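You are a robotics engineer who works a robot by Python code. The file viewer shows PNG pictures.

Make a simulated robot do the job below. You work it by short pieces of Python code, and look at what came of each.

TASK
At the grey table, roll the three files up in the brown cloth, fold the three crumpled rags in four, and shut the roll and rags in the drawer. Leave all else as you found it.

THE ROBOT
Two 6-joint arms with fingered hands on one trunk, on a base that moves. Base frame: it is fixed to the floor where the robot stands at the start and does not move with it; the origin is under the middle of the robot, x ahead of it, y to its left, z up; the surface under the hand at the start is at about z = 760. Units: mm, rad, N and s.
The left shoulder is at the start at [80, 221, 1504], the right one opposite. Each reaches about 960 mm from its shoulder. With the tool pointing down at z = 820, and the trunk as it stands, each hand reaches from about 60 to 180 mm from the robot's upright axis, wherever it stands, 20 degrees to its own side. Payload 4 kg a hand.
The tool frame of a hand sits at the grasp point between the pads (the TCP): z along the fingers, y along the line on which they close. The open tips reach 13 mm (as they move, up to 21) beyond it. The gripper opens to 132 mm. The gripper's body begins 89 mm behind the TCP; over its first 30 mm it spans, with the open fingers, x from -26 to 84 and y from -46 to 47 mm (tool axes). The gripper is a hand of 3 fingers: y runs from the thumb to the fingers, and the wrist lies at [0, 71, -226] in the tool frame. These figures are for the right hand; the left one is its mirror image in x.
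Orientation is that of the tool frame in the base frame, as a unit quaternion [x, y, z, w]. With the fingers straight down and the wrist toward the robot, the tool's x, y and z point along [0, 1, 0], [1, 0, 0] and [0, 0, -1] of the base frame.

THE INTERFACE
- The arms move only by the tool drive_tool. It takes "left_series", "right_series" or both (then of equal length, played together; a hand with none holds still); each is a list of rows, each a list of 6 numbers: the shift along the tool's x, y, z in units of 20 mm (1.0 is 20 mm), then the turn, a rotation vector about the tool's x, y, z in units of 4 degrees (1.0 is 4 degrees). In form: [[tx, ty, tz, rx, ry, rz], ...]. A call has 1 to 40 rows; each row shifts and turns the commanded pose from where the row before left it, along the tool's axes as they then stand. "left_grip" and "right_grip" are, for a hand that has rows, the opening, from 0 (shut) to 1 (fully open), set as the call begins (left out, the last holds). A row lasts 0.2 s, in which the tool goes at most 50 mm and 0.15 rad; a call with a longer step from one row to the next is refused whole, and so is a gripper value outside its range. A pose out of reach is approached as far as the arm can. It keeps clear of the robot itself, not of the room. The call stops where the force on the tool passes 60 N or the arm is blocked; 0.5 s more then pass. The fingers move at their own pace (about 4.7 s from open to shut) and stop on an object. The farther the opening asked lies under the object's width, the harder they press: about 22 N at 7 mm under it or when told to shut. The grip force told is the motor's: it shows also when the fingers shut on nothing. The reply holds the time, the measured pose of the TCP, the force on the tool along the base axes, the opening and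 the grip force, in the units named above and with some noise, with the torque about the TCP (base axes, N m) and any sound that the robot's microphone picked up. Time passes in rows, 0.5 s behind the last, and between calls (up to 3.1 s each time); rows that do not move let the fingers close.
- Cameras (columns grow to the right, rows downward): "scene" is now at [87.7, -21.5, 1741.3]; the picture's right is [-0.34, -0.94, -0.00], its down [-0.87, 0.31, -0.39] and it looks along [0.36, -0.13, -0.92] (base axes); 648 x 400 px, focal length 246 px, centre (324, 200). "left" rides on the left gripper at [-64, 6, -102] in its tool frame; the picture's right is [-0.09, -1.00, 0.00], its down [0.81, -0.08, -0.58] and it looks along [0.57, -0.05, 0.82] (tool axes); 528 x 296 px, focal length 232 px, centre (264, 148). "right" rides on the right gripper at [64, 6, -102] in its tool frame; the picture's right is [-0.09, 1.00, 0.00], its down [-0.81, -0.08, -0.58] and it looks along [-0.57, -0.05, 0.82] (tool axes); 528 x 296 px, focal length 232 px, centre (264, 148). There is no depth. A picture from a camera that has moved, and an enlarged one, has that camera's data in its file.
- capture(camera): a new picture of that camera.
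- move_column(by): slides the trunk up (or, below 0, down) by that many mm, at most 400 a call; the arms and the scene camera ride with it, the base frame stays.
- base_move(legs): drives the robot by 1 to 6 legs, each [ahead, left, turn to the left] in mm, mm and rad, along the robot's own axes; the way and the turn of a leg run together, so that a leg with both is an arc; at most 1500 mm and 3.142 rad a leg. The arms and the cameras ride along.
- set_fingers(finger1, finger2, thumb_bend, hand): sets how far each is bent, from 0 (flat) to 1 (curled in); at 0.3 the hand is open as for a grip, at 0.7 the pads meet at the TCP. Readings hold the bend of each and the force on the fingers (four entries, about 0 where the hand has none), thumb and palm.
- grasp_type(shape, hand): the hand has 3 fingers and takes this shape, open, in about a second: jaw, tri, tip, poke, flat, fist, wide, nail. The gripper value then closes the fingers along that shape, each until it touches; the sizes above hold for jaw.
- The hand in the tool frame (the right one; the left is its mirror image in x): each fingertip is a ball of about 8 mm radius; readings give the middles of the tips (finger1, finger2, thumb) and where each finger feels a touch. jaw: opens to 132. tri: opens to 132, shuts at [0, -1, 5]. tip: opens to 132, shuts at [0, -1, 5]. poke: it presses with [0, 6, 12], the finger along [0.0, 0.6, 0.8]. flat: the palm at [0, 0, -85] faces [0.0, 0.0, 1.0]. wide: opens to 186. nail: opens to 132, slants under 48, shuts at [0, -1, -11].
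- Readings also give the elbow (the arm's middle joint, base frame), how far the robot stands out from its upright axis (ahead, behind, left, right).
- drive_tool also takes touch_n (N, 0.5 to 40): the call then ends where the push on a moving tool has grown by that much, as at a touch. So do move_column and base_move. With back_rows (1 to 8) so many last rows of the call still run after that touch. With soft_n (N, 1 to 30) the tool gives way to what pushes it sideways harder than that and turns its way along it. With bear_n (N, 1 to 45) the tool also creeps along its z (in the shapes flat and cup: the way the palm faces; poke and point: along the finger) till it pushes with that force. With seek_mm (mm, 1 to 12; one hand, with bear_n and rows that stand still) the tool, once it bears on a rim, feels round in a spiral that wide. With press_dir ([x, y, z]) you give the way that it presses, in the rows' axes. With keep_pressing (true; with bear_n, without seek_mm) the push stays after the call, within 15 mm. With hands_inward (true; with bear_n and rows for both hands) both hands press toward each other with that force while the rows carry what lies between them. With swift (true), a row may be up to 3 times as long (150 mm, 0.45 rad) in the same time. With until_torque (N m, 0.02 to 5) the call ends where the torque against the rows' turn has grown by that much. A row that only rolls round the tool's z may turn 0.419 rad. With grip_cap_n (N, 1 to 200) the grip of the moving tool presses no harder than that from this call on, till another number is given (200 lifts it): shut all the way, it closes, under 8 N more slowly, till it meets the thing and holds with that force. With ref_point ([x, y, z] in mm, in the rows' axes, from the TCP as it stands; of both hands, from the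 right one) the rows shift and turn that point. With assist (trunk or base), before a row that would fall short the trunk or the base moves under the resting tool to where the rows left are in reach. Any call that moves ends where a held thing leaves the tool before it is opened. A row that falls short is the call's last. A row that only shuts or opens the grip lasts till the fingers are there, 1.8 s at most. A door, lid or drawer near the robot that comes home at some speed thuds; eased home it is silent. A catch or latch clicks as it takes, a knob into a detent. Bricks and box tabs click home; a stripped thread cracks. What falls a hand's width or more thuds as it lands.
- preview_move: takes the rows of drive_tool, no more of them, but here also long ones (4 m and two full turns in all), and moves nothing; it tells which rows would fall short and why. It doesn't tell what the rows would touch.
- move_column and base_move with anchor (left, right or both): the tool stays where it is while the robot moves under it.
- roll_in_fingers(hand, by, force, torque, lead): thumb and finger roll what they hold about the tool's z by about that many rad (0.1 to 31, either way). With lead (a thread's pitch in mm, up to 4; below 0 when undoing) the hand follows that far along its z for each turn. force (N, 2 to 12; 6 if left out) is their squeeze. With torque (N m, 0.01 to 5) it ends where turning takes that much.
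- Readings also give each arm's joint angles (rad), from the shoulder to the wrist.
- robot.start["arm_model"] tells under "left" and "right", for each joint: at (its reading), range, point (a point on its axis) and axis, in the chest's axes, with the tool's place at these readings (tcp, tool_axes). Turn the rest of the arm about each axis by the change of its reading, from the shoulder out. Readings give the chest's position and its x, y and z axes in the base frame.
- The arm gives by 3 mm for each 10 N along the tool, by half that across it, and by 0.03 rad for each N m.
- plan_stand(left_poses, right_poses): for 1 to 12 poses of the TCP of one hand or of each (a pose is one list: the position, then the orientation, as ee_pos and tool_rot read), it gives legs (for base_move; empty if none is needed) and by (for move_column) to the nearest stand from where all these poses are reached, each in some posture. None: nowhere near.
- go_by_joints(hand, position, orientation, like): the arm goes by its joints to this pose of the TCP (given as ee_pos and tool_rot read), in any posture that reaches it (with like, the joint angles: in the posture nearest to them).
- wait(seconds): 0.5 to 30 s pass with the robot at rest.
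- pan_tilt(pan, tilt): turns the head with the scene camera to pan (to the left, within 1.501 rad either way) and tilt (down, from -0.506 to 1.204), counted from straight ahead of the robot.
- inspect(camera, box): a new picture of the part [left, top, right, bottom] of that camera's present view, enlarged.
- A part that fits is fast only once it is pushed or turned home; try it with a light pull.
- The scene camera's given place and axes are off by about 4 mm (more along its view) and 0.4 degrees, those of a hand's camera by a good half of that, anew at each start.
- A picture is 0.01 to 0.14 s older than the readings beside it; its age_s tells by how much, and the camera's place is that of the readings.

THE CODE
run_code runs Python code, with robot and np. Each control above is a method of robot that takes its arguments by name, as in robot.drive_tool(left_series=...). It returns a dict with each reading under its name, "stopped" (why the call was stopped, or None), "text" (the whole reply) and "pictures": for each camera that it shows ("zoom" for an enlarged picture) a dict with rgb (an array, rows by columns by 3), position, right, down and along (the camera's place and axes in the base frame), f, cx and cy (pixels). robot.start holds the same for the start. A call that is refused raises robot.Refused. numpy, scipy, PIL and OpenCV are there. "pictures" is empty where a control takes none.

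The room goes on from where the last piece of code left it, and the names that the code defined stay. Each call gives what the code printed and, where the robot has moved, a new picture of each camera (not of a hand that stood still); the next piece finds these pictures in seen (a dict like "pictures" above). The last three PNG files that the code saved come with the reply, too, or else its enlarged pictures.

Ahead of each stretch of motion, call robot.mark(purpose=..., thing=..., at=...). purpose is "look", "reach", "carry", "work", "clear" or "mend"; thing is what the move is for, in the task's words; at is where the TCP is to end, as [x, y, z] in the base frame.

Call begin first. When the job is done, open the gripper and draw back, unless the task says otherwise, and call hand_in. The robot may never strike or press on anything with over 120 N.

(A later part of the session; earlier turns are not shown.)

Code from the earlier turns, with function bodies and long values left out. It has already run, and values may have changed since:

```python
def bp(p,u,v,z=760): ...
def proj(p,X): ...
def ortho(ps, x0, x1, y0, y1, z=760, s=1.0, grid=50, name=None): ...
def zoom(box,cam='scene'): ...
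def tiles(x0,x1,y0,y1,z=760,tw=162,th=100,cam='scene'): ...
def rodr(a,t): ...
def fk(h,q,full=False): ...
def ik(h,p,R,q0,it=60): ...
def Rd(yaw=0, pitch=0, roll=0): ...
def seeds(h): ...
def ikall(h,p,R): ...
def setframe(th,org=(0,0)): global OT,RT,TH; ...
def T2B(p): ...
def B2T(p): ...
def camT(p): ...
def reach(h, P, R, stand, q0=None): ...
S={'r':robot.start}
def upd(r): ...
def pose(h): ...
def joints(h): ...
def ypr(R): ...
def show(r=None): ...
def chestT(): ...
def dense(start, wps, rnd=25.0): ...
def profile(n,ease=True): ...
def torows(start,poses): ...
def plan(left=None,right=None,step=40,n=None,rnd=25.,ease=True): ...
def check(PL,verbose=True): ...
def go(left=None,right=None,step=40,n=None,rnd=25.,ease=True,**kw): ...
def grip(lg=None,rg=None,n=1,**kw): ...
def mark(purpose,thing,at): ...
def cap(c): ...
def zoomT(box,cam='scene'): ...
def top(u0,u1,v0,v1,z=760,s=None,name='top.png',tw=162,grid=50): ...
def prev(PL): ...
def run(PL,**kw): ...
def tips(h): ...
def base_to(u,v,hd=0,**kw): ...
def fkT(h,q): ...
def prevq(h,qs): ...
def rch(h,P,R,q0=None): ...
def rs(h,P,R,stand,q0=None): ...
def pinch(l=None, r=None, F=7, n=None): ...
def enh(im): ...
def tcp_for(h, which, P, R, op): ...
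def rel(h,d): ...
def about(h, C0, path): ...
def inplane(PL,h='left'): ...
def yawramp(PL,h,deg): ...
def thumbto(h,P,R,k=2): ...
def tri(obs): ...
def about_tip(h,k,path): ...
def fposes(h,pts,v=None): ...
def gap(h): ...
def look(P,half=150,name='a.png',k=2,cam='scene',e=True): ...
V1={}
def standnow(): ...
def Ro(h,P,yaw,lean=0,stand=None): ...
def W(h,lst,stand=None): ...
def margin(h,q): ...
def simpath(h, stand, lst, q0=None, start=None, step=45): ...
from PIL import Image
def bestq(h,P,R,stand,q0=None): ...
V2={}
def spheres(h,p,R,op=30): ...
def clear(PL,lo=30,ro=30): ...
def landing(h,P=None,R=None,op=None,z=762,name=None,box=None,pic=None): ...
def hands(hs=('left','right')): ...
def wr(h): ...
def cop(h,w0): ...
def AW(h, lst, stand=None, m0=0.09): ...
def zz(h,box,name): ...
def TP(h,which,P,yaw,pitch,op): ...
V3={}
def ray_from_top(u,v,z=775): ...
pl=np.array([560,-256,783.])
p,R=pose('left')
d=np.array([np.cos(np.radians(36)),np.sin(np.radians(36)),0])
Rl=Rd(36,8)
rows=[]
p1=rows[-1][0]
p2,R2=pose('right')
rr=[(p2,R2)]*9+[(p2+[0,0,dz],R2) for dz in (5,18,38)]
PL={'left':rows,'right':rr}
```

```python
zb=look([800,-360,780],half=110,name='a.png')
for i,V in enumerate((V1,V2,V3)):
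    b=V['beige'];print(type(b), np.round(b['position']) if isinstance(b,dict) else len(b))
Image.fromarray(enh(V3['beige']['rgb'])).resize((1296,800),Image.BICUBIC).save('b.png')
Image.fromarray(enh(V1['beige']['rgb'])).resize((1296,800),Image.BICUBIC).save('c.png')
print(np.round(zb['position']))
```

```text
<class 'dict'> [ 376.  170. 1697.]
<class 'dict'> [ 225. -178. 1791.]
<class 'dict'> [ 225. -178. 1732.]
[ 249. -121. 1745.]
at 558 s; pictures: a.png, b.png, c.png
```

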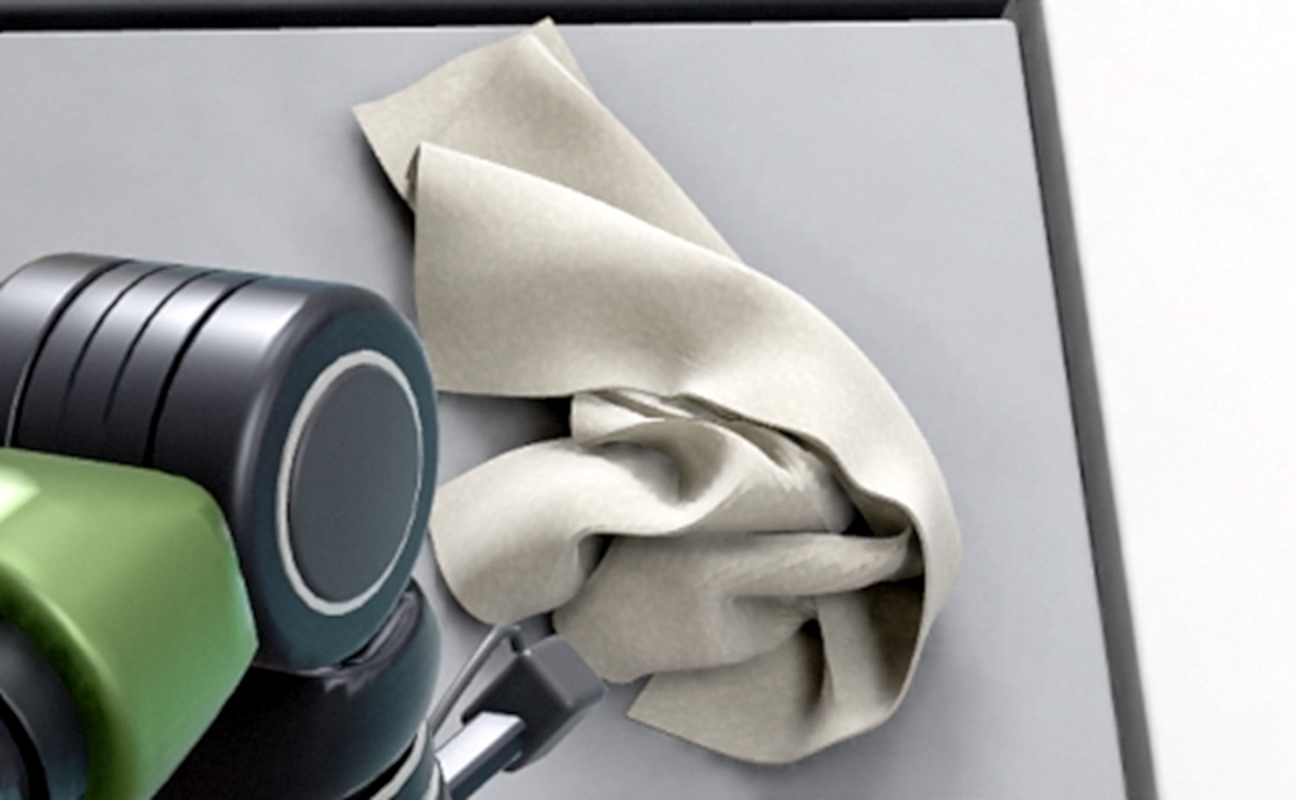

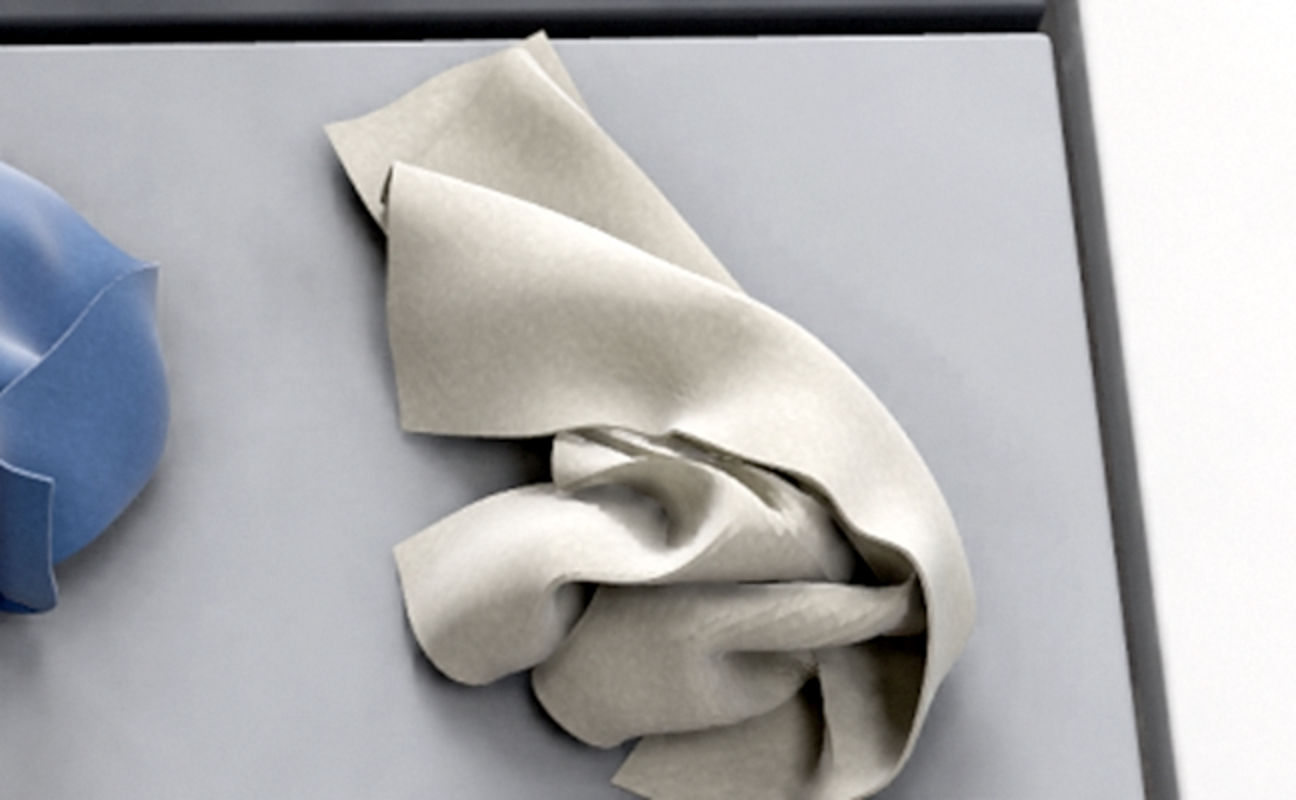

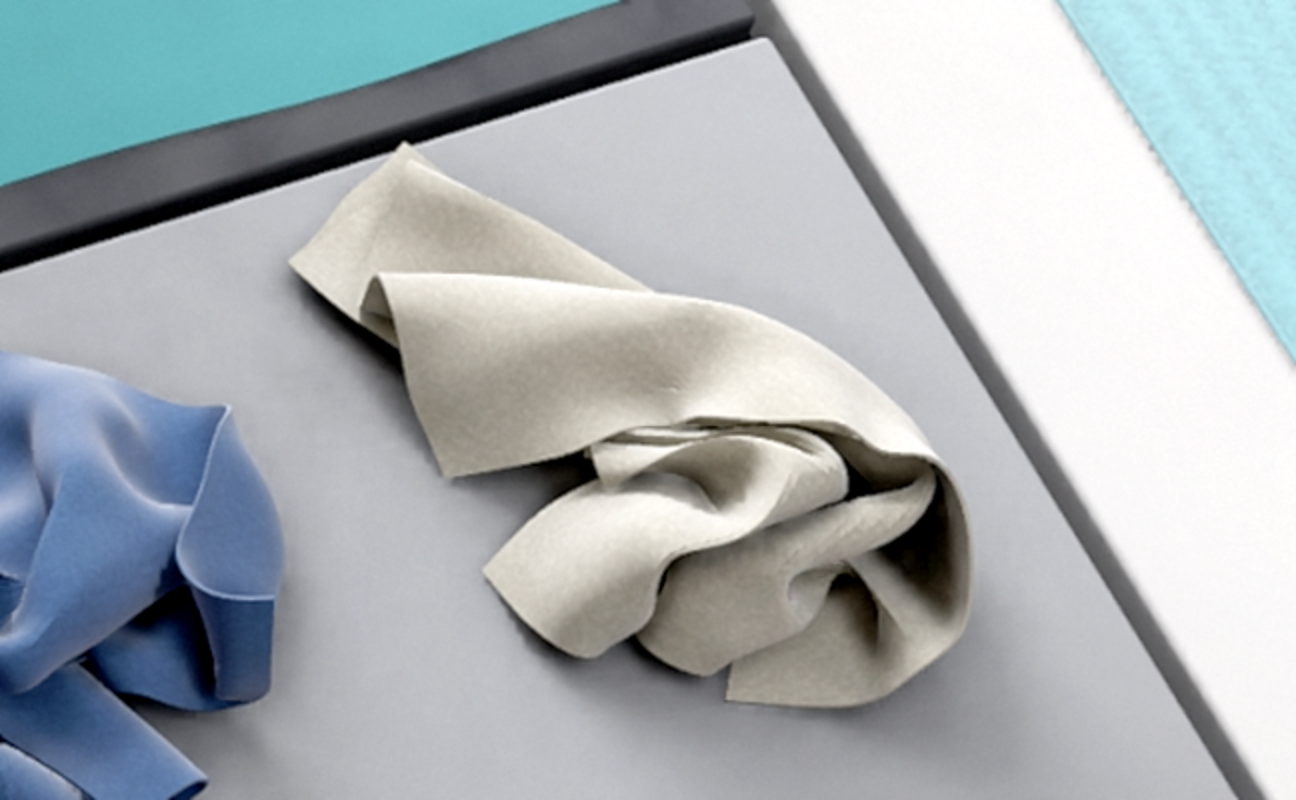

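```python
b1,b3=V1['beige'],V3['beige']
pts=dict(E=((402,430),(446,477)),G=((324,126),(289,263)),H=((393,549),(483,570)),F=((611,783),(727,701)),K=((396,163),(380,275)),e80=((680,432),(695,418)),e160=((905,550),(930,460)),far=((544,32),(404,143)),tab=((1049,35),(768,38)))
for k,(a,b) in pts.items(): print(k,tri([(b3,a[0]/2,a[1]/2),(b1,b[0]/2,b[1]/2)]))
# edge heights along E-F by epipolar matching
def epi(pa,a,pb,curve):
    cu=np.array(curve,float)/2;t=np.linspace(0,len(cu)-1,400);cu=np.c_[np.interp(t,range(len(cu)),cu[:,0]),np.interp(t,range(len(cu)),cu[:,1])]
    best=min((( tri([(pa,a[0]/2,a[1]/2),(pb,*c)]) ) for c in cu),key=lambda r:r[1][0]);return best
for a in ((440,433),(480,436),(520,438),(555,436)):
    print(a,epi(b3,a,b1,[(446,477),(500,469),(560,458),(600,440),(650,425)]))
for a in ((397,390),(390,330),(387,260),(390,200)):
    print(a,epi(b3,a,b1,[(446,477),(425,430),(408,390),(398,340),(390,300),(380,275)]))
for a in ((700,750),(760,764),(820,750),(885,722),(912,670),(925,600)):
    print(a,epi(zb,a,b1,[(727,701),(800,706),(860,705),(900,690),(950,650),(968,610),(972,550),(960,490),(935,462)]))
```

```text
E (array([ 817.8, -304.7,  761.3]), [2.2, 2.2])
G (array([ 901.3, -287.4,  770.3]), [1.9, 1.9])
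H (array([ 783.9, -301. ,  761.4]), [2.3, 2.3])
F (array([ 719.1, -350.9,  761. ]), [2.0, 2.0])
K (array([ 877.3, -302.9,  788.8]), [1.9, 1.9])
e80 (array([ 796. , -367.2,  795.1]), [1.9, 1.9])
e160 (array([ 751. , -413.2,  815.8]), [1.5, 1.5])
far (array([ 937. , -346.8,  760.2]), [1.9, 1.9])
tab (array([ 936.2, -478.2,  759.2]), [1.8, 1.8])
(440, 433) (array([ 829.8, -317. ,  738.1]), [1.2, 1.2])
(480, 436) (array([ 843.1, -330.6,  712.6]), [0.1, 0.1])
(520, 438) (array([ 835.3, -339.1,  724.2]), [0.0, 0.0])
(555, 436) (array([ 822.5, -344.5,  746.2]), [0.0, 0.0])
(397, 390) (array([ 821.7, -302.1,  769.5]), [0.0, 0.0])
(390, 330) (array([ 835.5, -300.4,  775.1]), [0.0, 0.0])
(387, 260) (array([ 850.2, -299.4,  783.5]), [0.0, 0.0])
(390, 200) (array([ 862.5, -299.9,  791.3]), [0.0, 0.0])
(700, 750) (array([ 707.6, -366.2,  768.5]), [2.1, 2.1])
(760, 764) (array([ 724.5, -393.5,  722.2]), [1.7, 1.7])
(820, 750) (array([ 702.7, -395. ,  773.8]), [0.0, 0.0])
(885, 722) (array([ 706.5, -410.1,  782.5]), [0.0, 0.0])
(912, 670) (array([ 714. , -413.9,  797.4]), [0.1, 0.1])
(925, 600) (array([ 726.5, -414.8,  811.9]), [0.0, 0.0])
at 558 s; pictures: none, as the robot has not moved
```

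```python
for U,V,cz in ((345,-128,1509),(345,-128,1460),(320,-130,1440),(300,-130,1420)):
    st=(U,V,cz);out=[]
    for P,R in (((844,-305,778),Rd(90,-20)),((844,-318,778),Rd(90,-20)),((830,-280,850),Rd(80,-20))):
        q,ok=reach('left',P,R,st,joints('left'));out.append((ok,np.round(q,2).tolist(),round(float(margin('left',q)),2)))
    print(U,V,cz,*out,sep='\n   ')
```

```text
345
   -128
   1509
   (False, [-0.55, 0.52, 0.44, 1.36, -0.83, 1.2], 0.16)
   (False, [-0.57, 0.48, 0.54, 1.32, -0.81, 1.28], 0.25)
   (True, [-0.5, 0.38, 0.9, 1.12, -1.15, 1.46], 0.61)
345
   -128
   1460
   (True, [-0.55, 0.43, 0.73, 1.21, -0.91, 1.44], 0.45)
   (True, [-0.57, 0.46, 0.68, 1.23, -0.89, 1.42], 0.39)
   (True, [-0.5, 0.32, 1.13, 1.06, -1.23, 1.63], 0.7)
320
   -130
   1440
   (True, [-0.52, 0.48, 0.72, 1.18, -0.95, 1.47], 0.44)
   (True, [-0.54, 0.51, 0.67, 1.2, -0.92, 1.45], 0.38)
   (True, [-0.47, 0.37, 1.11, 1.05, -1.27, 1.64], 0.73)
300
   -130
   1420
   (True, [-0.5, 0.51, 0.73, 1.15, -0.98, 1.51], 0.44)
   (True, [-0.52, 0.55, 0.67, 1.17, -0.96, 1.49], 0.39)
   (True, [-0.45, 0.42, 1.09, 1.04, -1.3, 1.66], 0.7)
at 558 s; pictures: none, as the robot has not moved
```

```python
mark('reach','beige rag',(835,-275,850))
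Lw=[(np.array([620,-235,860.]),Rd(55,-5)),(np.array([640,-255,905.]),Rd(80,-18))]
Rw=AW('right',[(455,-345,880,-85,10),(440,-385,950,-55,10)])
PL=plan(left=Lw,right=Rw,step=36);print(prev(PL),clear(PL,44,34))
run(PL,lg=46,rg=34)
base_to(345,-128)
upd(robot.move_column(by=-50));show()
hands(('left',))
z=look([820,-330,780],half=110,name='a.png')
```

```text
r (455, -345, 880, -85) lean 10.0 m -0.11 | r (440, -385, 950, -55) lean 26.0 m -0.23 | 
["right hand would fall short: row 4, 5, 6, 7, 8, 9, 10, 11, 12, 13 (row 4: the arm would meet the robot's body; short by 7.0 mm and 0.052 rad; no clear posture reaches the last pose from here; it does with the base -71.0 mm ahead and 71.0 to the left; it does with the tool turned by [-0.227, 0.087, -0.122] rad about the base axes; with assist the robot looks for a place from which the rows are in reach)"] [ 70  77  87  93  95  99 107 116 126 138 150 159 165]
Traceback (most recent call last):
  File "code218", line 5, in <module>
    run(PL,lg=46,rg=34)
    ~~~^^^^^^^^^^^^^^^^
  File "code11", line 9, in run
    if b: raise RuntimeError(str(b))
          ^^^^^^^^^^^^^^^^^^^^^^^^^^
RuntimeError: ["right hand would fall short: row 4, 5, 6, 7, 8, 9, 10, 11, 12, 13 (row 4: the arm would meet the robot's body; short by 7.0 mm and 0.052 rad; no clear posture reaches the last pose from here; it does with the base -71.0 mm ahead and 71.0 to the left; it does with the tool turned by [-0.227, 0.087, -0.122] rad about the base axes; with assist the robot looks for a place from which the rows are in reach)"]
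at 558 s; pictures: scene
```

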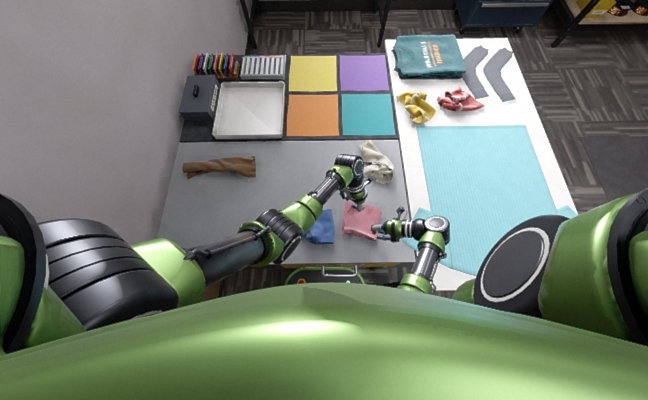

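```python
Rw=AW('right',[(478,-335,870,-90,10),(490,-370,920,-65,10)])
PL=plan(left=Lw,right=Rw,step=36);print(prev(PL),clear(PL,44,34))
run(PL,lg=46,rg=34)
base_to(345,-128)
upd(robot.move_column(by=-50));show()
hands(('left',))
z=look([820,-330,780],half=110,name='a.png')
```

```text
r (478, -335, 870, -90) lean 10.0 m -0.07 | r (490, -370, 920, -65) lean 16.0 m -0.02 | 
["right hand would fall short: row 4, 5, 6 (row 4: the arm would meet the robot's body; short by 4.0 mm and 0.035 rad; another posture of the arm reaches the last pose; with assist the robot looks for a place from which the rows are in reach)"] [ 68  72  77  84  81  81  85  90  96 101 104]
Traceback (most recent call last):
  File "code219", line 3, in <module>
    run(PL,lg=46,rg=34)
    ~~~^^^^^^^^^^^^^^^^
  File "code11", line 9, in run
    if b: raise RuntimeError(str(b))
          ^^^^^^^^^^^^^^^^^^^^^^^^^^
RuntimeError: ["right hand would fall short: row 4, 5, 6 (row 4: the arm would meet the robot's body; short by 4.0 mm and 0.035 rad; another posture of the arm reaches the last pose; with assist the robot looks for a place from which the rows are in reach)"]
at 558 s; pictures: scene
```

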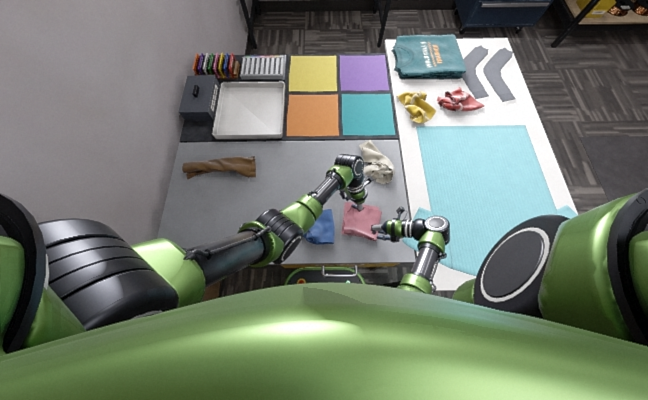

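```python
Rw=AW('right',[(505,-345,860,-90,18),(530,-385,915,-65,22)])
PL=plan(left=Lw,right=Rw,step=36);print(prev(PL),clear(PL,44,34))
# clearance later, with the left hand at the grip and the right riding along
print(clear({'left':[(np.array([844,-318,778.]),Rd(90,-20))],'right':[(Rw[-1][0]+[186,-9,-50],Rw[-1][1])]},44,34))
```

```text
r (505, -345, 860, -90) lean 18.0 m -0.06 | r (530, -385, 915, -65) lean 22.0 m 0.03 | 
["right hand would fall short: row 5, 6 (row 5: the arm would meet the robot's body; short by 10.0 mm and 0.087 rad; another posture of the arm reaches the last pose; with assist the robot looks for a place from which the rows are in reach)"] [67 68 71 75 79 78 79 81 84 87 89]
[97]
at 558 s; pictures: scene
```

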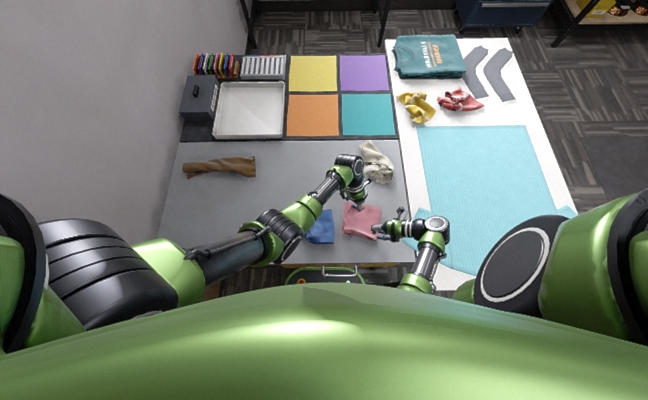

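```python
for Rw in ([(np.array([505,-345,860.]),Rd(-92,-16)),(np.array([535,-385,915.]),Ro('right',(535,-385,915),-60,18))],
           [(np.array([535,-380,910.]),Rd(-75,-10))],
           [(np.array([535,-385,910.]),Ro('right',(535,-385,910),-45,20))]):
    PL=plan(left=Lw,right=Rw,step=36);print(prev(PL),clear(PL,44,34))
```

```text
[] [65 63 62 65 72 79 78 76 76 78 79]
['right hand would fall short: row 8, 9, 10 (row 8: joint 5 at its end (1 is at the shoulder); short by 15.0 mm and 0.07 rad; no clear posture reaches the last pose from here; it does with the base -71.0 mm ahead and -71.0 to the left; it does with the tool turned by [-0.175, -0.192, -0.035] rad about the base axes; with assist the robot looks for a place from which the rows are in reach)'] [67 69 72 75 78 81 82 79 77 77]
[] [68 70 74 79 81 77 74 72 70 70 72 74 75]
at 558 s; pictures: scene
```

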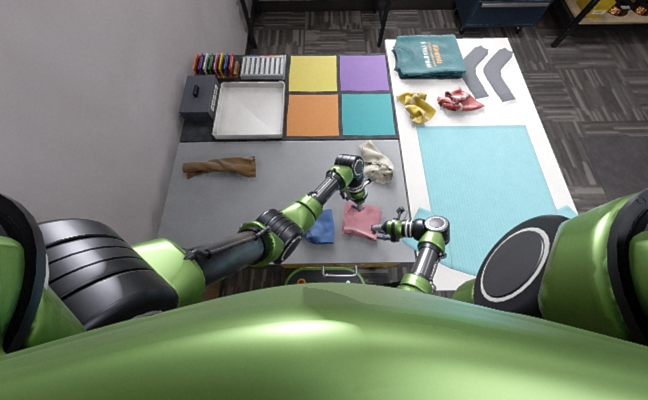

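```python
run(PL,lg=46,rg=34)
base_to(345,-128)
upd(robot.move_column(by=-50));show()
hands()
z=look([820,-330,780],half=110,name='a.png')
```

```text
t 561.1 stopped: None | base [ 159. -119.] -0.2 chest z 1509.3
  left [ 640.4 -254.7  904.3] ypr [ 79.9 -18.   -0. ] open 46.2 gripF 0.0 F [0.2 0.2 0.5] ff [0.1, 0.0, 0.0, 0.0, 0.0, 0.0] q [-0.48  0.27  1.23  1.   -1.28  1.68]
  right [ 535.  -385.   910.5] ypr [-46.9  15.9  12.2] open 33.8 gripF 0.1 F [1.2 1.5 1.8] ff [0.0, 0.0, 0.0, 0.0, 0.0, 0.0] q [ 0.3  -0.28  1.97  0.38 -1.97  0.52]
   left joints allow a turn about the tool's z of: [5.061, -1.047] | right joints allow a turn about the tool's z of: [0.873, -0.175]
t 563.6 stopped: None | base [ 345. -127.] 0.4 chest z 1509.3
  left [ 825.4 -256.9  905.4] ypr [ 80.6 -18.    0.1] open 46.2 gripF 0.0 F [0.3 0.4 0. ] ff [0.0, 0.1, 0.0, 0.0, 0.1, 0.0] q [-0.48  0.27  1.24  1.   -1.28  1.68]
  right [ 721.7 -388.6  911. ] ypr [-46.2  16.   12.3] open 33.8 gripF 0.0 F [0.7 1.7 1.2] ff [0.0, 0.0, 0.0, 0.0, 0.0, 0.1] q [ 0.3  -0.28  1.98  0.38 -1.97  0.52]
t 564.9 stopped: None | base [ 345. -127.] 0.4 chest z 1459.2
  left [ 825.5 -257.2  855.2] ypr [ 80.7 -18.    0.2] open 46.2 gripF 0.0 F [0.5 0.3 1. ] ff [0.0, 0.0, 0.0, 0.0, 0.1, 0.0] q [-0.48  0.27  1.24  1.   -1.28  1.68]
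  right [ 722.5 -388.4  861. ] ypr [-46.2  15.9  12.2] open 33.8 gripF 0.1 F [0.8 1.9 1.1] ff [0.1, 0.0, 0.1, 0.1, 0.0, 0.0] q [ 0.3  -0.28  1.98  0.38 -1.97  0.52]
gaps 63.4 51.3
at 565 s; pictures: scene, right, left, left.png, right.png, a.png
```

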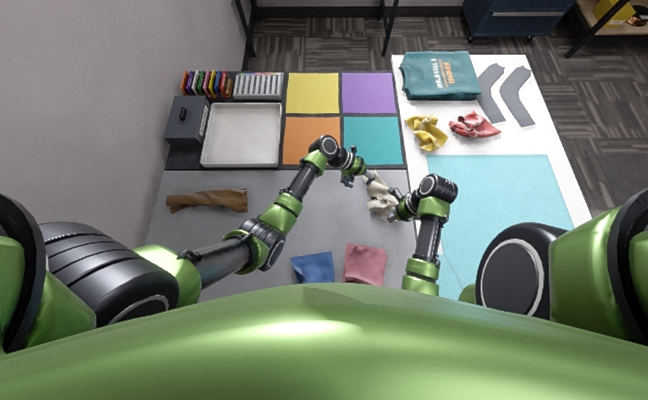

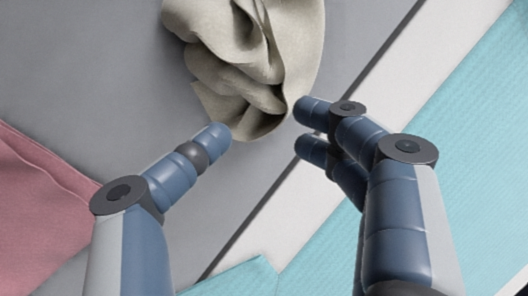

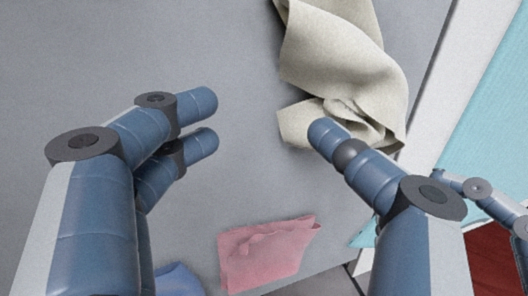

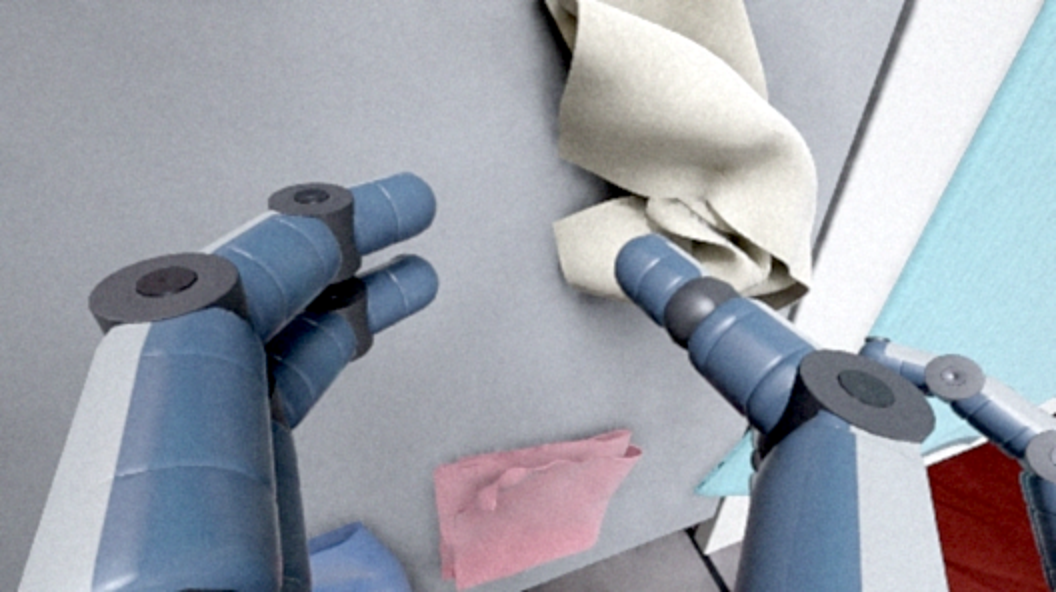

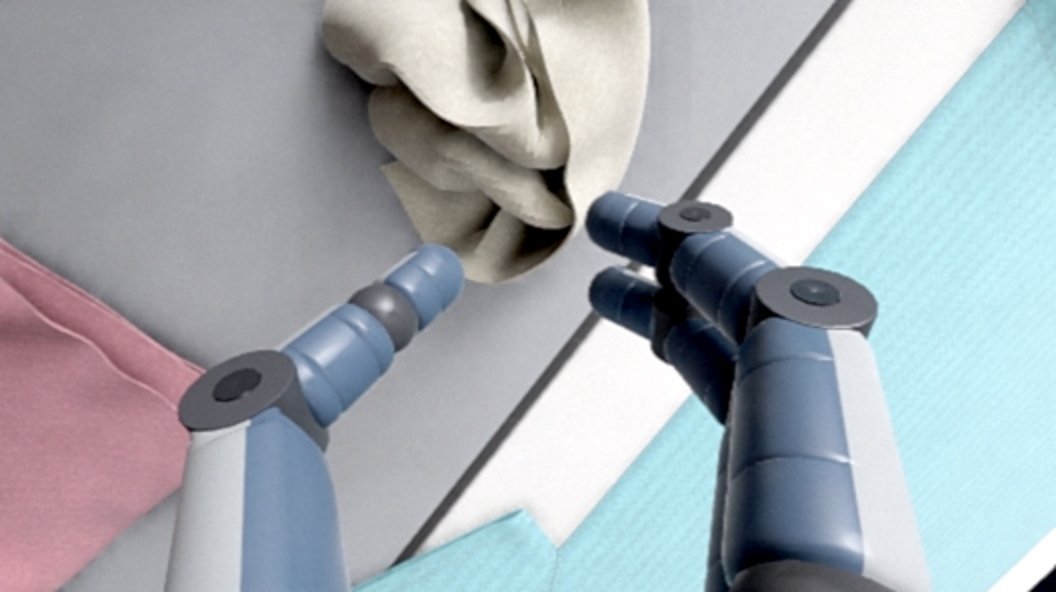

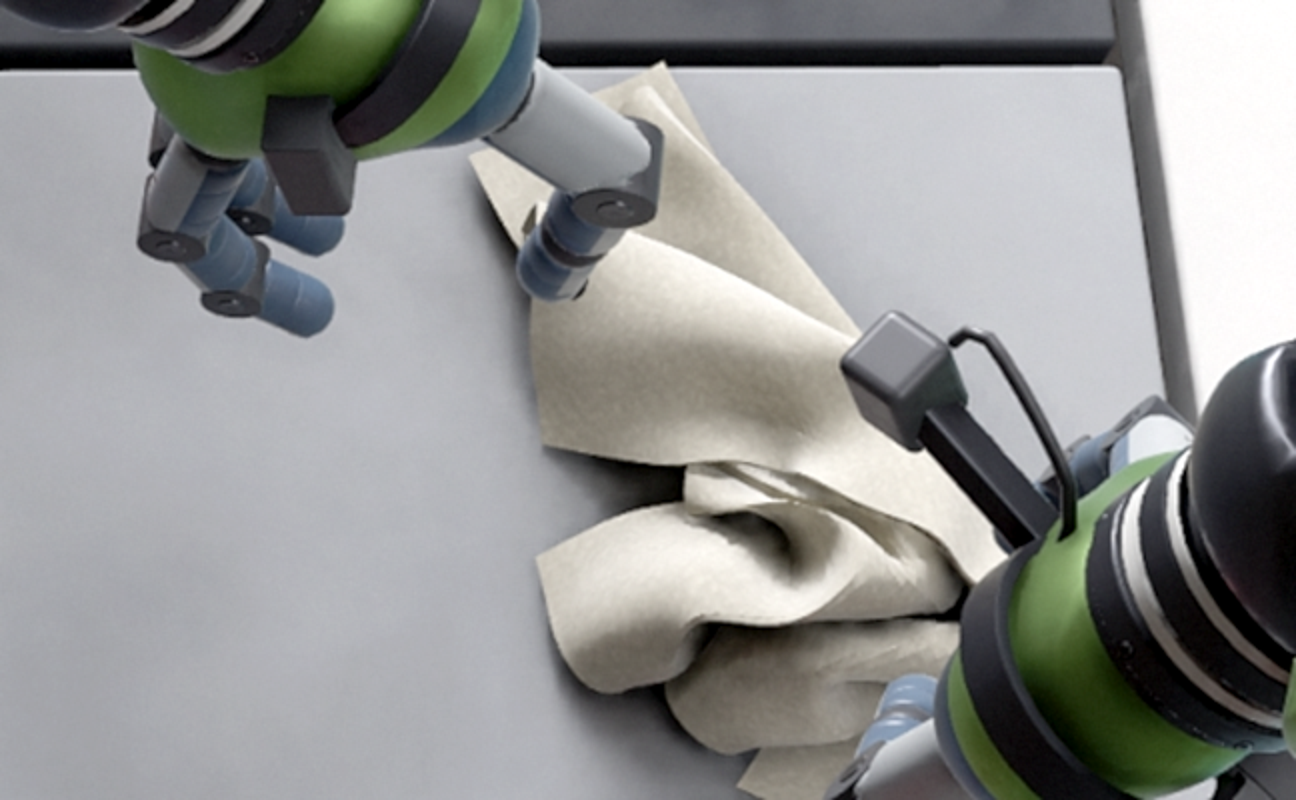

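```python
Lp=S['left_pic']
print('E',tri([(z,544/2,444/2),(Lp,560/2,157/2)]))
print('H',tri([(z,536/2,558/2),(Lp,553/2,223/2)]))
for h in (762,770,775):print(h,np.round(bp(Lp,560/2,157/2,h)),np.round(bp(z,544/2,444/2,h)))
for a in ((559,130),(560,105),(567,80),(574,50),(577,20)):
    print(a,epi(Lp,a,b1,[(446,477),(425,430),(408,390),(398,340),(390,300),(380,275)]),np.round(bp(Lp,a[0]/2,a[1]/2,775)))
for a in ((590,171),(620,186),(650,197)):
    print(a,epi(Lp,a,z,[(544,444),(600,455),(650,463),(690,464),(740,460)]))
zz('left',[240,0,400,120],'l2.png')
```

```text
E (array([ 815.5, -301.5,  764.9]), [0.5, 0.5])
H (array([ 782.6, -297.7,  763.4]), [0.5, 0.5])
762 [ 814. -302.  762.] [ 817. -303.  762.]
770 [ 818. -299.  770.] [ 814. -301.  770.]
775 [ 820. -297.  775.] [ 811. -300.  775.]
(559, 130) (array([ 836.7, -291.6,  792. ]), [0.9, 0.9]) [ 831. -297.  775.]
(560, 105) (array([ 841.9, -296.8,  780.8]), [1.3, 1.3]) [ 840. -298.  775.]
(567, 80) (array([ 847. , -304.4,  767.1]), [0.6, 0.6]) [ 849. -301.  775.]
(574, 50) (array([ 853.4, -315.2,  746.6]), [0.0, 0.0]) [ 859. -303.  775.]
(577, 20) (array([ 862.8, -321.3,  735.3]), [0.0, 0.0]) [ 869. -305.  775.]
(590, 171) (array([ 810. , -311.8,  772.9]), [0.0, 0.0])
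(620, 186) (array([ 804.3, -322.4,  781.4]), [0.0, 0.0])
(650, 197) (array([ 800.3, -333.1,  789.2]), [0.0, 0.0])
at 565 s; pictures: l2.png
```

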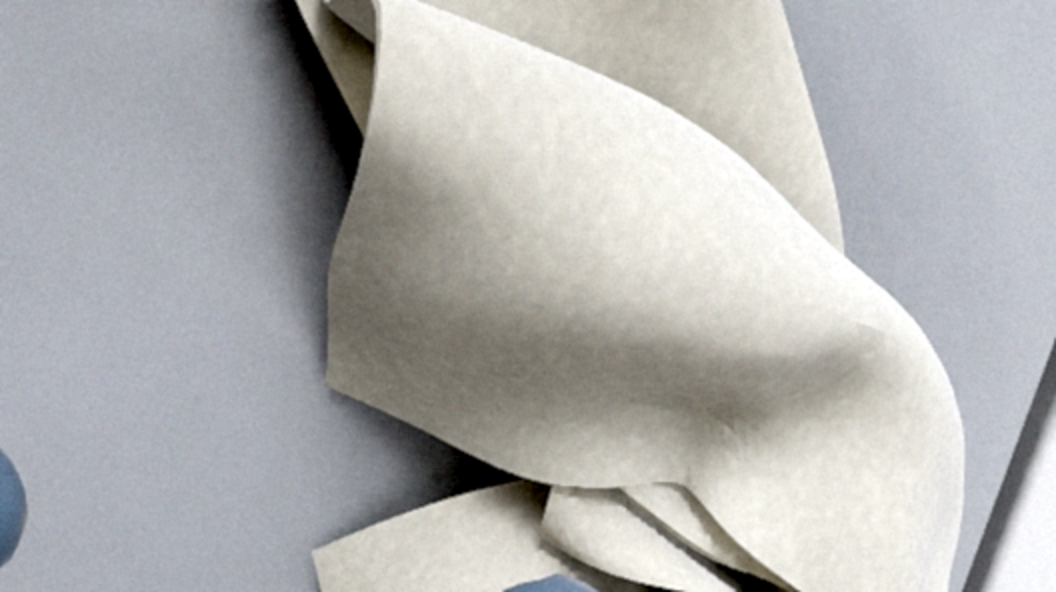

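```python
for yw in (0,-12,-25):
  for pt in (12,20):
    R=Rd(yw,pt);q,ok=reach('left',(821,-321,778),R,standnow(),joints('left'));print(yw,pt,ok,np.round(q,2),round(float(margin('left',q)),2))
Rl=Rd(-15,15)
Lw=[(np.array([822,-290,850.]),Rd(35,0)),(np.array([818,-320,822.]),Rl)]
Rw=AW('right',[(700,-450,900,-25,18)])
PL=plan(left=Lw,right=Rw,step=36);print(len(PL['left']),prev(PL),clear(PL,44,34))
```

```text
0 12 False [-0.78  0.65  0.57  0.33 -1.56  0.72] 0.29
0 20 True [-0.82  0.76  0.3   0.26 -1.31  0.72] 0.01
-12 12 False [-0.79  0.91  0.03  0.26 -1.36  0.47] -0.25
-12 20 True [-0.82  0.73  0.36  0.2  -1.38  0.54] 0.07
-25 12 False [-0.79  0.91  0.03  0.16 -1.4   0.29] -0.25
-25 20 True [-0.82  0.72  0.38  0.13 -1.43  0.34] 0.1
r (700, -450, 900, -25) lean 32.0 m -0.01 | 
18 [] [74 73 73 70 67 65 62 60 58 57 57 57 58 59 61 62 60 58]
at 565 s; pictures: scene
```

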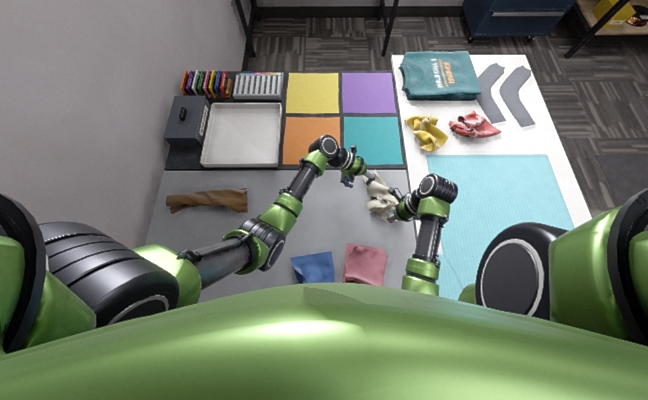

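```python
Rl=Ro('left',(821,-321,778),-15,25)
q,ok=reach('left',(821,-321,777),Rl,standnow(),joints('left'));print(ok,np.round(q,2),margin('left',q))
P0=np.array([821,-321,778.]);print(np.round([P0+Rl@np.array(a) for a in([12,26.3,5],[-12,26.3,5],[0,-26.3,5])],1))
Lw=[(np.array([820,-288,850.]),Ro('left',(820,-288,850),35,12)),(np.array([815,-316,818.]),Rl)]
Rw=AW('right',[(715,-450,900,-30,18)])
PL=plan(left=Lw,right=Rw,step=40);print(len(PL['left']),prev(PL),clear(PL,44,34))
mark('reach','beige rag',(821,-321,778))
run(PL,lg=36)
landing('left',P=P0,z=775,name='left.png')
z=look([810,-325,780],half=70,name='a.png')
```

```text
True [-0.74  0.54  0.69  0.33 -1.45  0.32] 0.4080978538331539
[[ 849.9 -316.6  780.3]
 [ 842.9 -339.   785.6]
 [ 798.5 -317.2  764. ]]
r (715, -450, 900, -30) lean 32.0 m 0.02 | 
17 [] [74 72 70 65 61 58 54 51 50 52 54 56 60 60 58 58 58]
t 569.6 stopped: None | base [ 345. -127.] 0.4 chest z 1459.2
  left [ 815.5 -315.9  817.5] ypr [-12.5  21.3 -13.5] open 36.1 gripF 0.0 F [-0.5 -2.3 -2.4] ff [0.1, 0.1, 0.0, 0.1, 0.1, 0.1] q [-0.75  0.44  0.99  0.32 -1.63  0.38]
  right [ 714.8 -449.9  900.4] ypr [-32.   31.1   6.6] open 33.8 gripF 0.0 F [1.3 1.9 2.4] ff [0.0, 0.1, 0.0, 0.0, 0.0, 0.1] q [ 0.4  -0.36  2.14  0.12 -1.92  0.13]
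   left joints allow a turn about the tool's z of: [3.491, -2.269] | right joints allow a turn about the tool's z of: [0.698, -2.967]
at 570 s; pictures: scene, right, left, left.png, a.png
```

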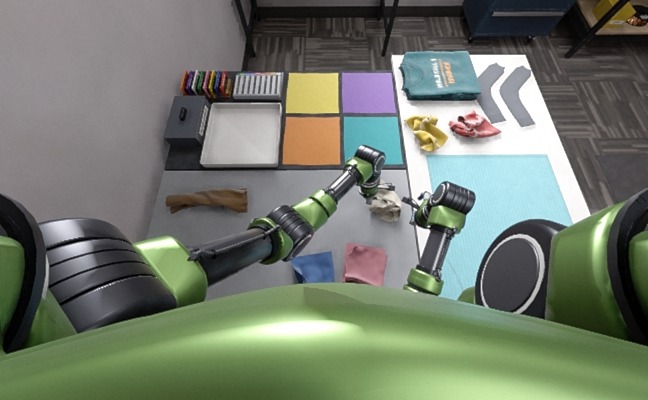

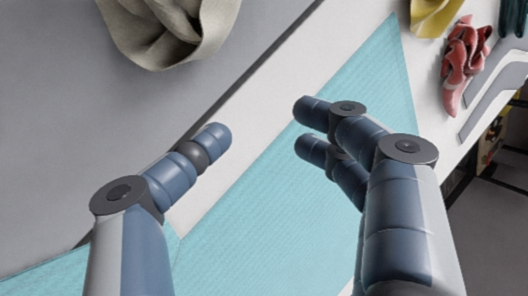

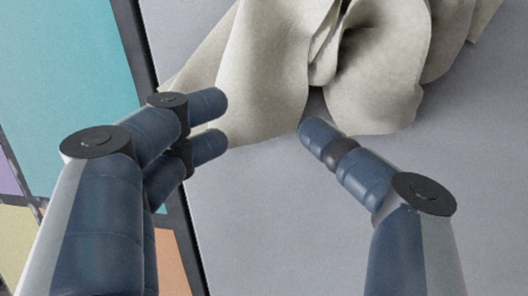

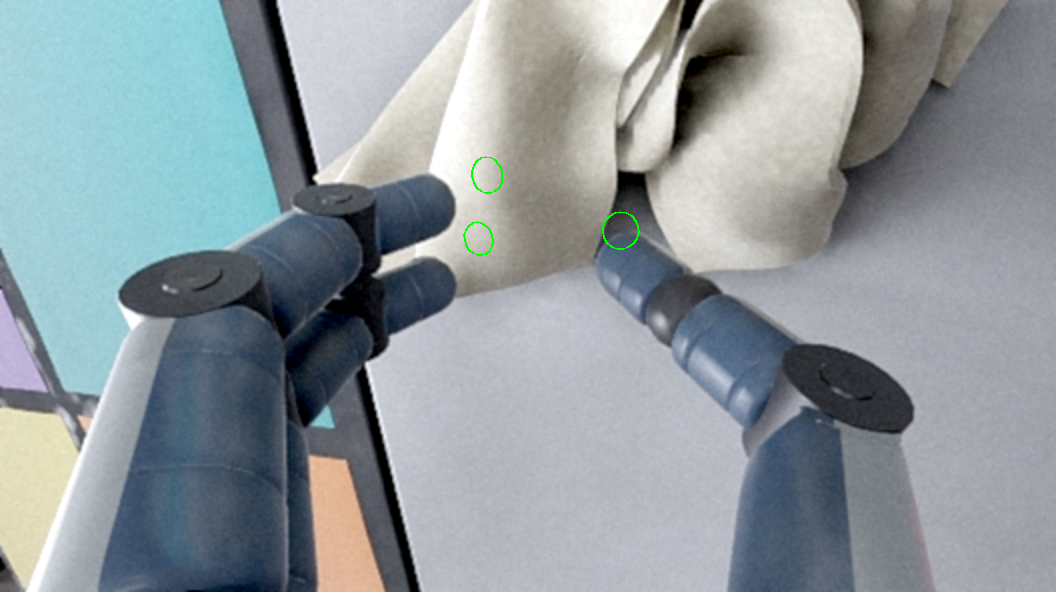

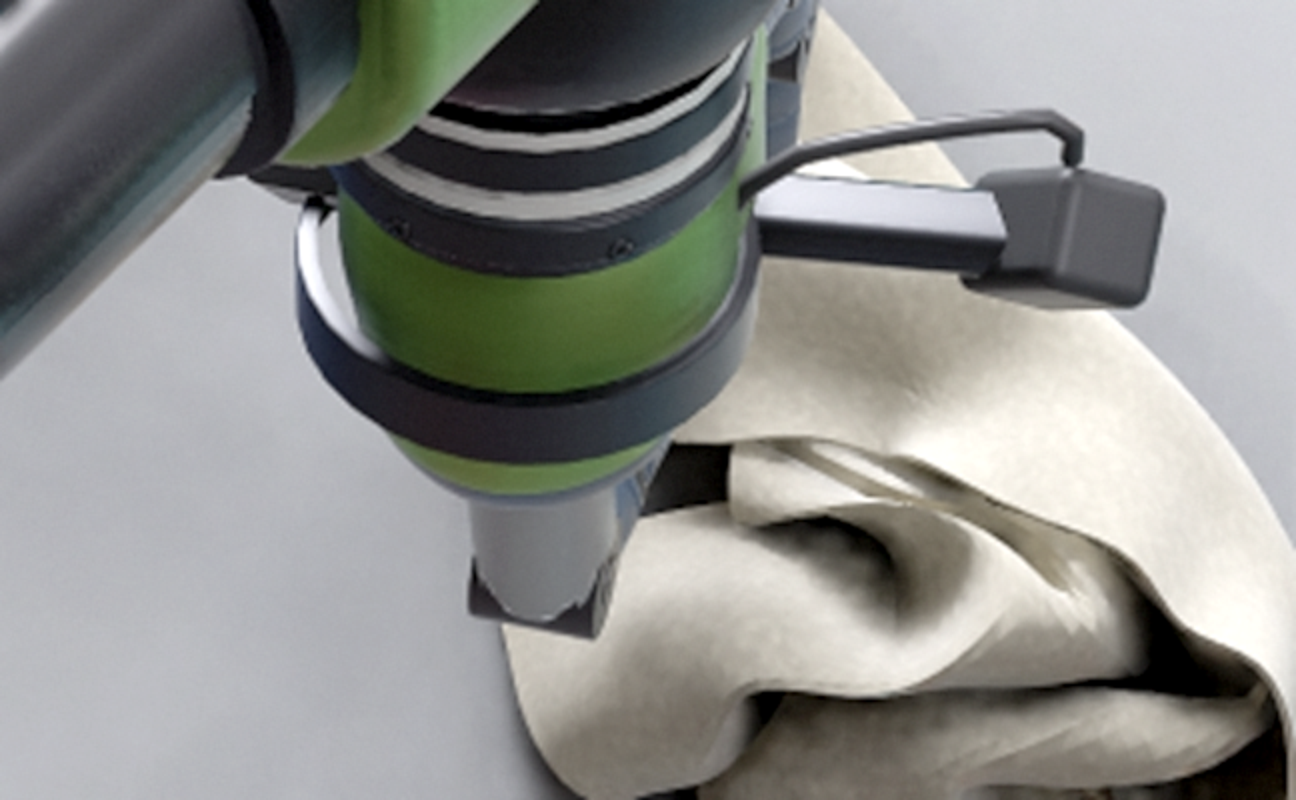

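```python
go(left=[(np.array([818,-320,784.]),Rl)],n=4)
hands(('left',));import shutil;shutil.copy('left.png','l2.png')
go(left=[(np.array([821,-321,779.]),Rl)],n=7,ease=False,lg=0,hold=2)
hands(('left',))
```

```text
t 570.9 stopped: None | base [ 345. -127.] 0.4 chest z 1459.2
  left [ 818.3 -320.6  785. ] ypr [-12.6  21.3 -13.5] open 35.9 gripF 0.0 F [-1.4 -2.  -0.7] ff [0.0, 0.0, 0.0, 0.0, 1.1, 0.0] q [-0.75  0.5   0.78  0.33 -1.49  0.34]
  right [ 714.8 -449.8  900.5] ypr [-32.   31.1   6.6] open 33.8 gripF 0.0 F [1.2 1.7 1.8] ff [0.1, 0.0, 0.1, 0.1, 0.0, 0.0] q [ 0.4  -0.36  2.14  0.12 -1.92  0.13]
   left joints allow a turn about the tool's z of: [3.491, -2.269]
gaps 53.5 51.3
t 573.3 stopped: None | base [ 345. -127.] 0.4 chest z 1459.2
  left [ 821.4 -321.7  779.4] ypr [-12.6  21.4 -13.4] open 0.0 gripF 21.9 F [-0.8 -1.9  0.7] ff [0.1, 0.0, 0.0, 0.0, 0.1, 0.0] q [-0.75  0.53  0.72  0.33 -1.46  0.33]
  right [ 714.8 -449.8  900.3] ypr [-32.   31.1   6.8] open 33.8 gripF 0.2 F [1.1 2.3 1.4] ff [0.0, 0.0, 0.0, 0.0, 0.0, 0.0] q [ 0.4  -0.36  2.14  0.12 -1.92  0.13]
   left joints allow a turn about the tool's z of: [3.491, -2.269]
gaps 13.7 51.3
at 573 s; pictures: scene, left, l2.png, left.png
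```

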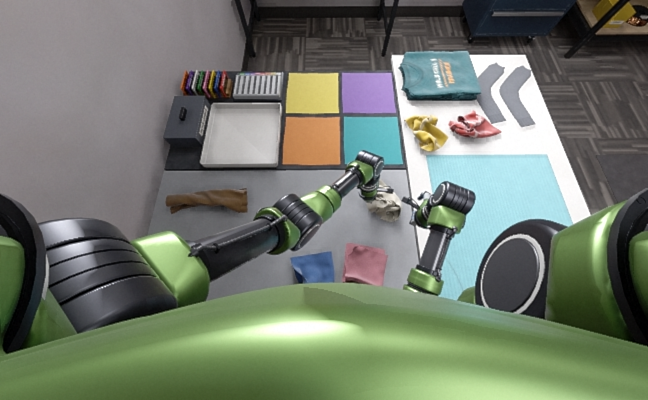

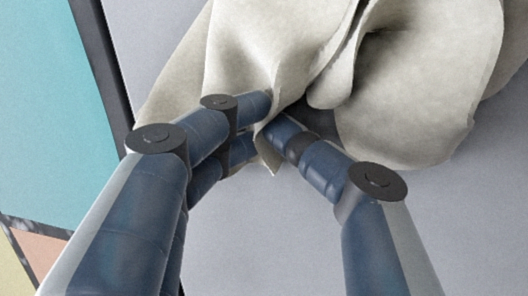

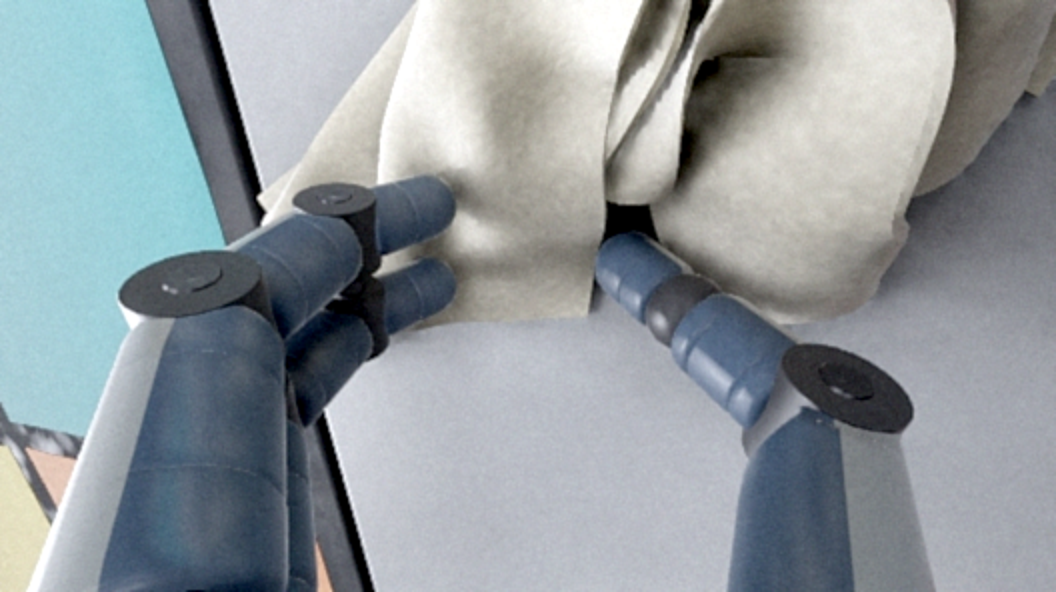

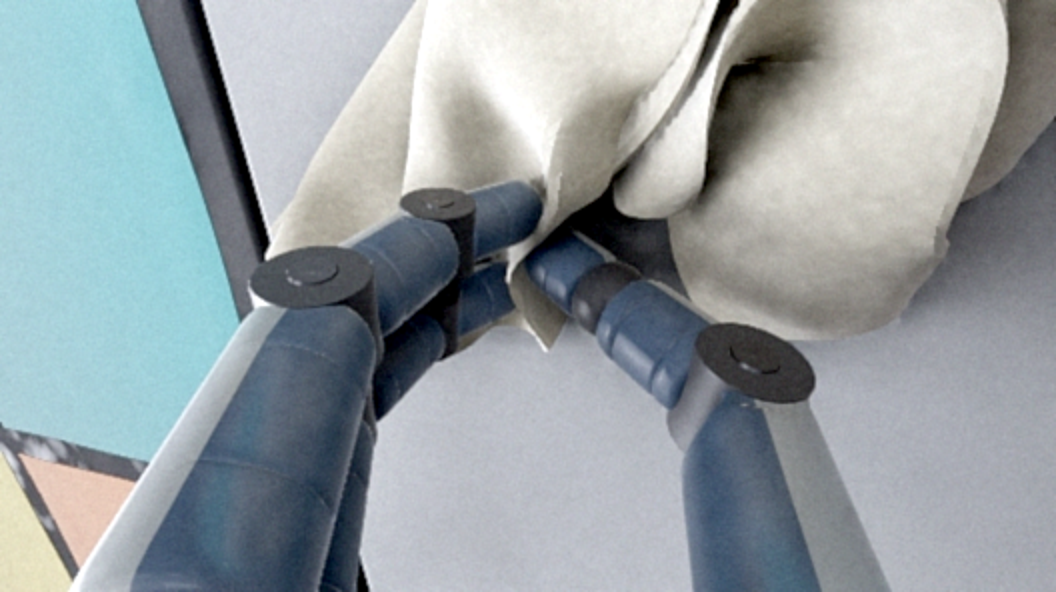

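```python
Lw=AW('left',[(820,-316,830,-12,25),(805,-255,930,-5,25),(790,-150,1010,3,25),(785,-62,1050,8,25)])
Rw=AW('right',[(760,-400,900,-30,18)])
PL=plan(left=Lw,right=Rw,step=40);print(len(PL['left']),prev(PL),clear(PL,0,34))
```

```text
l (820, -316, 830, -12) lean 25.0 m 0.36 | l (805, -255, 930, -5) lean 31.0 m 0.11 | l (790, -150, 1010, 3) lean 45.0 m 0.12 | l (785, -62, 1050, 8) lean 51.0 m -0.06 | 
r (760, -400, 900, -30) lean 32.0 m 0.1 | 
12 [] [ 72  55  36  34  49  75 107 141 174 204 228 240]
at 574 s; pictures: scene
```

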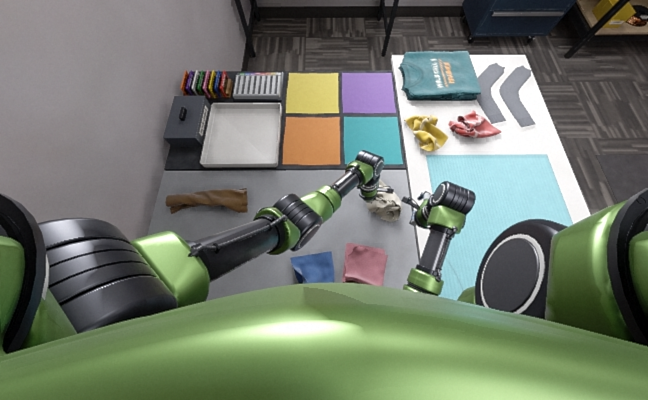

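```python
mark('work','beige rag',(790,-62,1170))
Lw=AW('left',[(820,-316,830,-12,25),(805,-255,930,-5,25),(795,-150,1010,3,25),(795,-62,1045,8,25)])
go(left=Lw,step=40)
upd(robot.move_column(by=125));show()
hands(('left',))
z=look([795,-62,980],half=230,name='a.png')
```

```text
l (820, -316, 830, -12) lean 25.0 m 0.36 | l (805, -255, 930, -5) lean 31.0 m 0.11 | l (795, -150, 1010, 3) lean 45.0 m 0.11 | l (795, -62, 1045, 8) lean 51.0 m -0.03 | 
t 576.5 stopped: None | base [ 345. -127.] 0.4 chest z 1459.2
  left [ 795.5  -59.7 1043.8] ypr [ 20.9  41.6 -32.4] open 0.0 gripF 22.0 F [-0.2 -3.  -3.1] ff [0.0, 0.1, 0.1, 0.1, 0.1, 0.0] q [-0.26 -0.21  2.34  0.4  -1.89  0.41]
  right [ 714.5 -449.4  900. ] ypr [-32.   31.1   6.6] open 33.8 gripF 0.0 F [1.  2.2 1.5] ff [0.0, 0.1, 0.1, 0.0, 0.0, 0.0] q [ 0.4  -0.36  2.14  0.12 -1.92  0.13]
   left joints allow a turn about the tool's z of: [3.491, -2.443]
t 578.8 stopped: None | base [ 345. -127.] 0.4 chest z 1584.0
  left [ 795.3  -59.7 1168.4] ypr [ 20.9  41.5 -32.4] open 0.0 gripF 21.7 F [ 0.1 -2.7 -3.3] ff [0.0, 0.1, 0.0, 0.0, 0.1, 0.0] q [-0.26 -0.21  2.34  0.39 -1.89  0.41]
  right [ 714.1 -449.2 1024.6] ypr [-32.   31.1   6.6] open 33.8 gripF 0.0 F [1.5 2.9 1.5] ff [0.0, 0.1, 0.0, 0.1, 0.1, 0.1] q [ 0.4  -0.36  2.14  0.12 -1.92  0.13]
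gaps 11.1 51.3
at 579 s; pictures: scene, right, left, left.png, a.png
```

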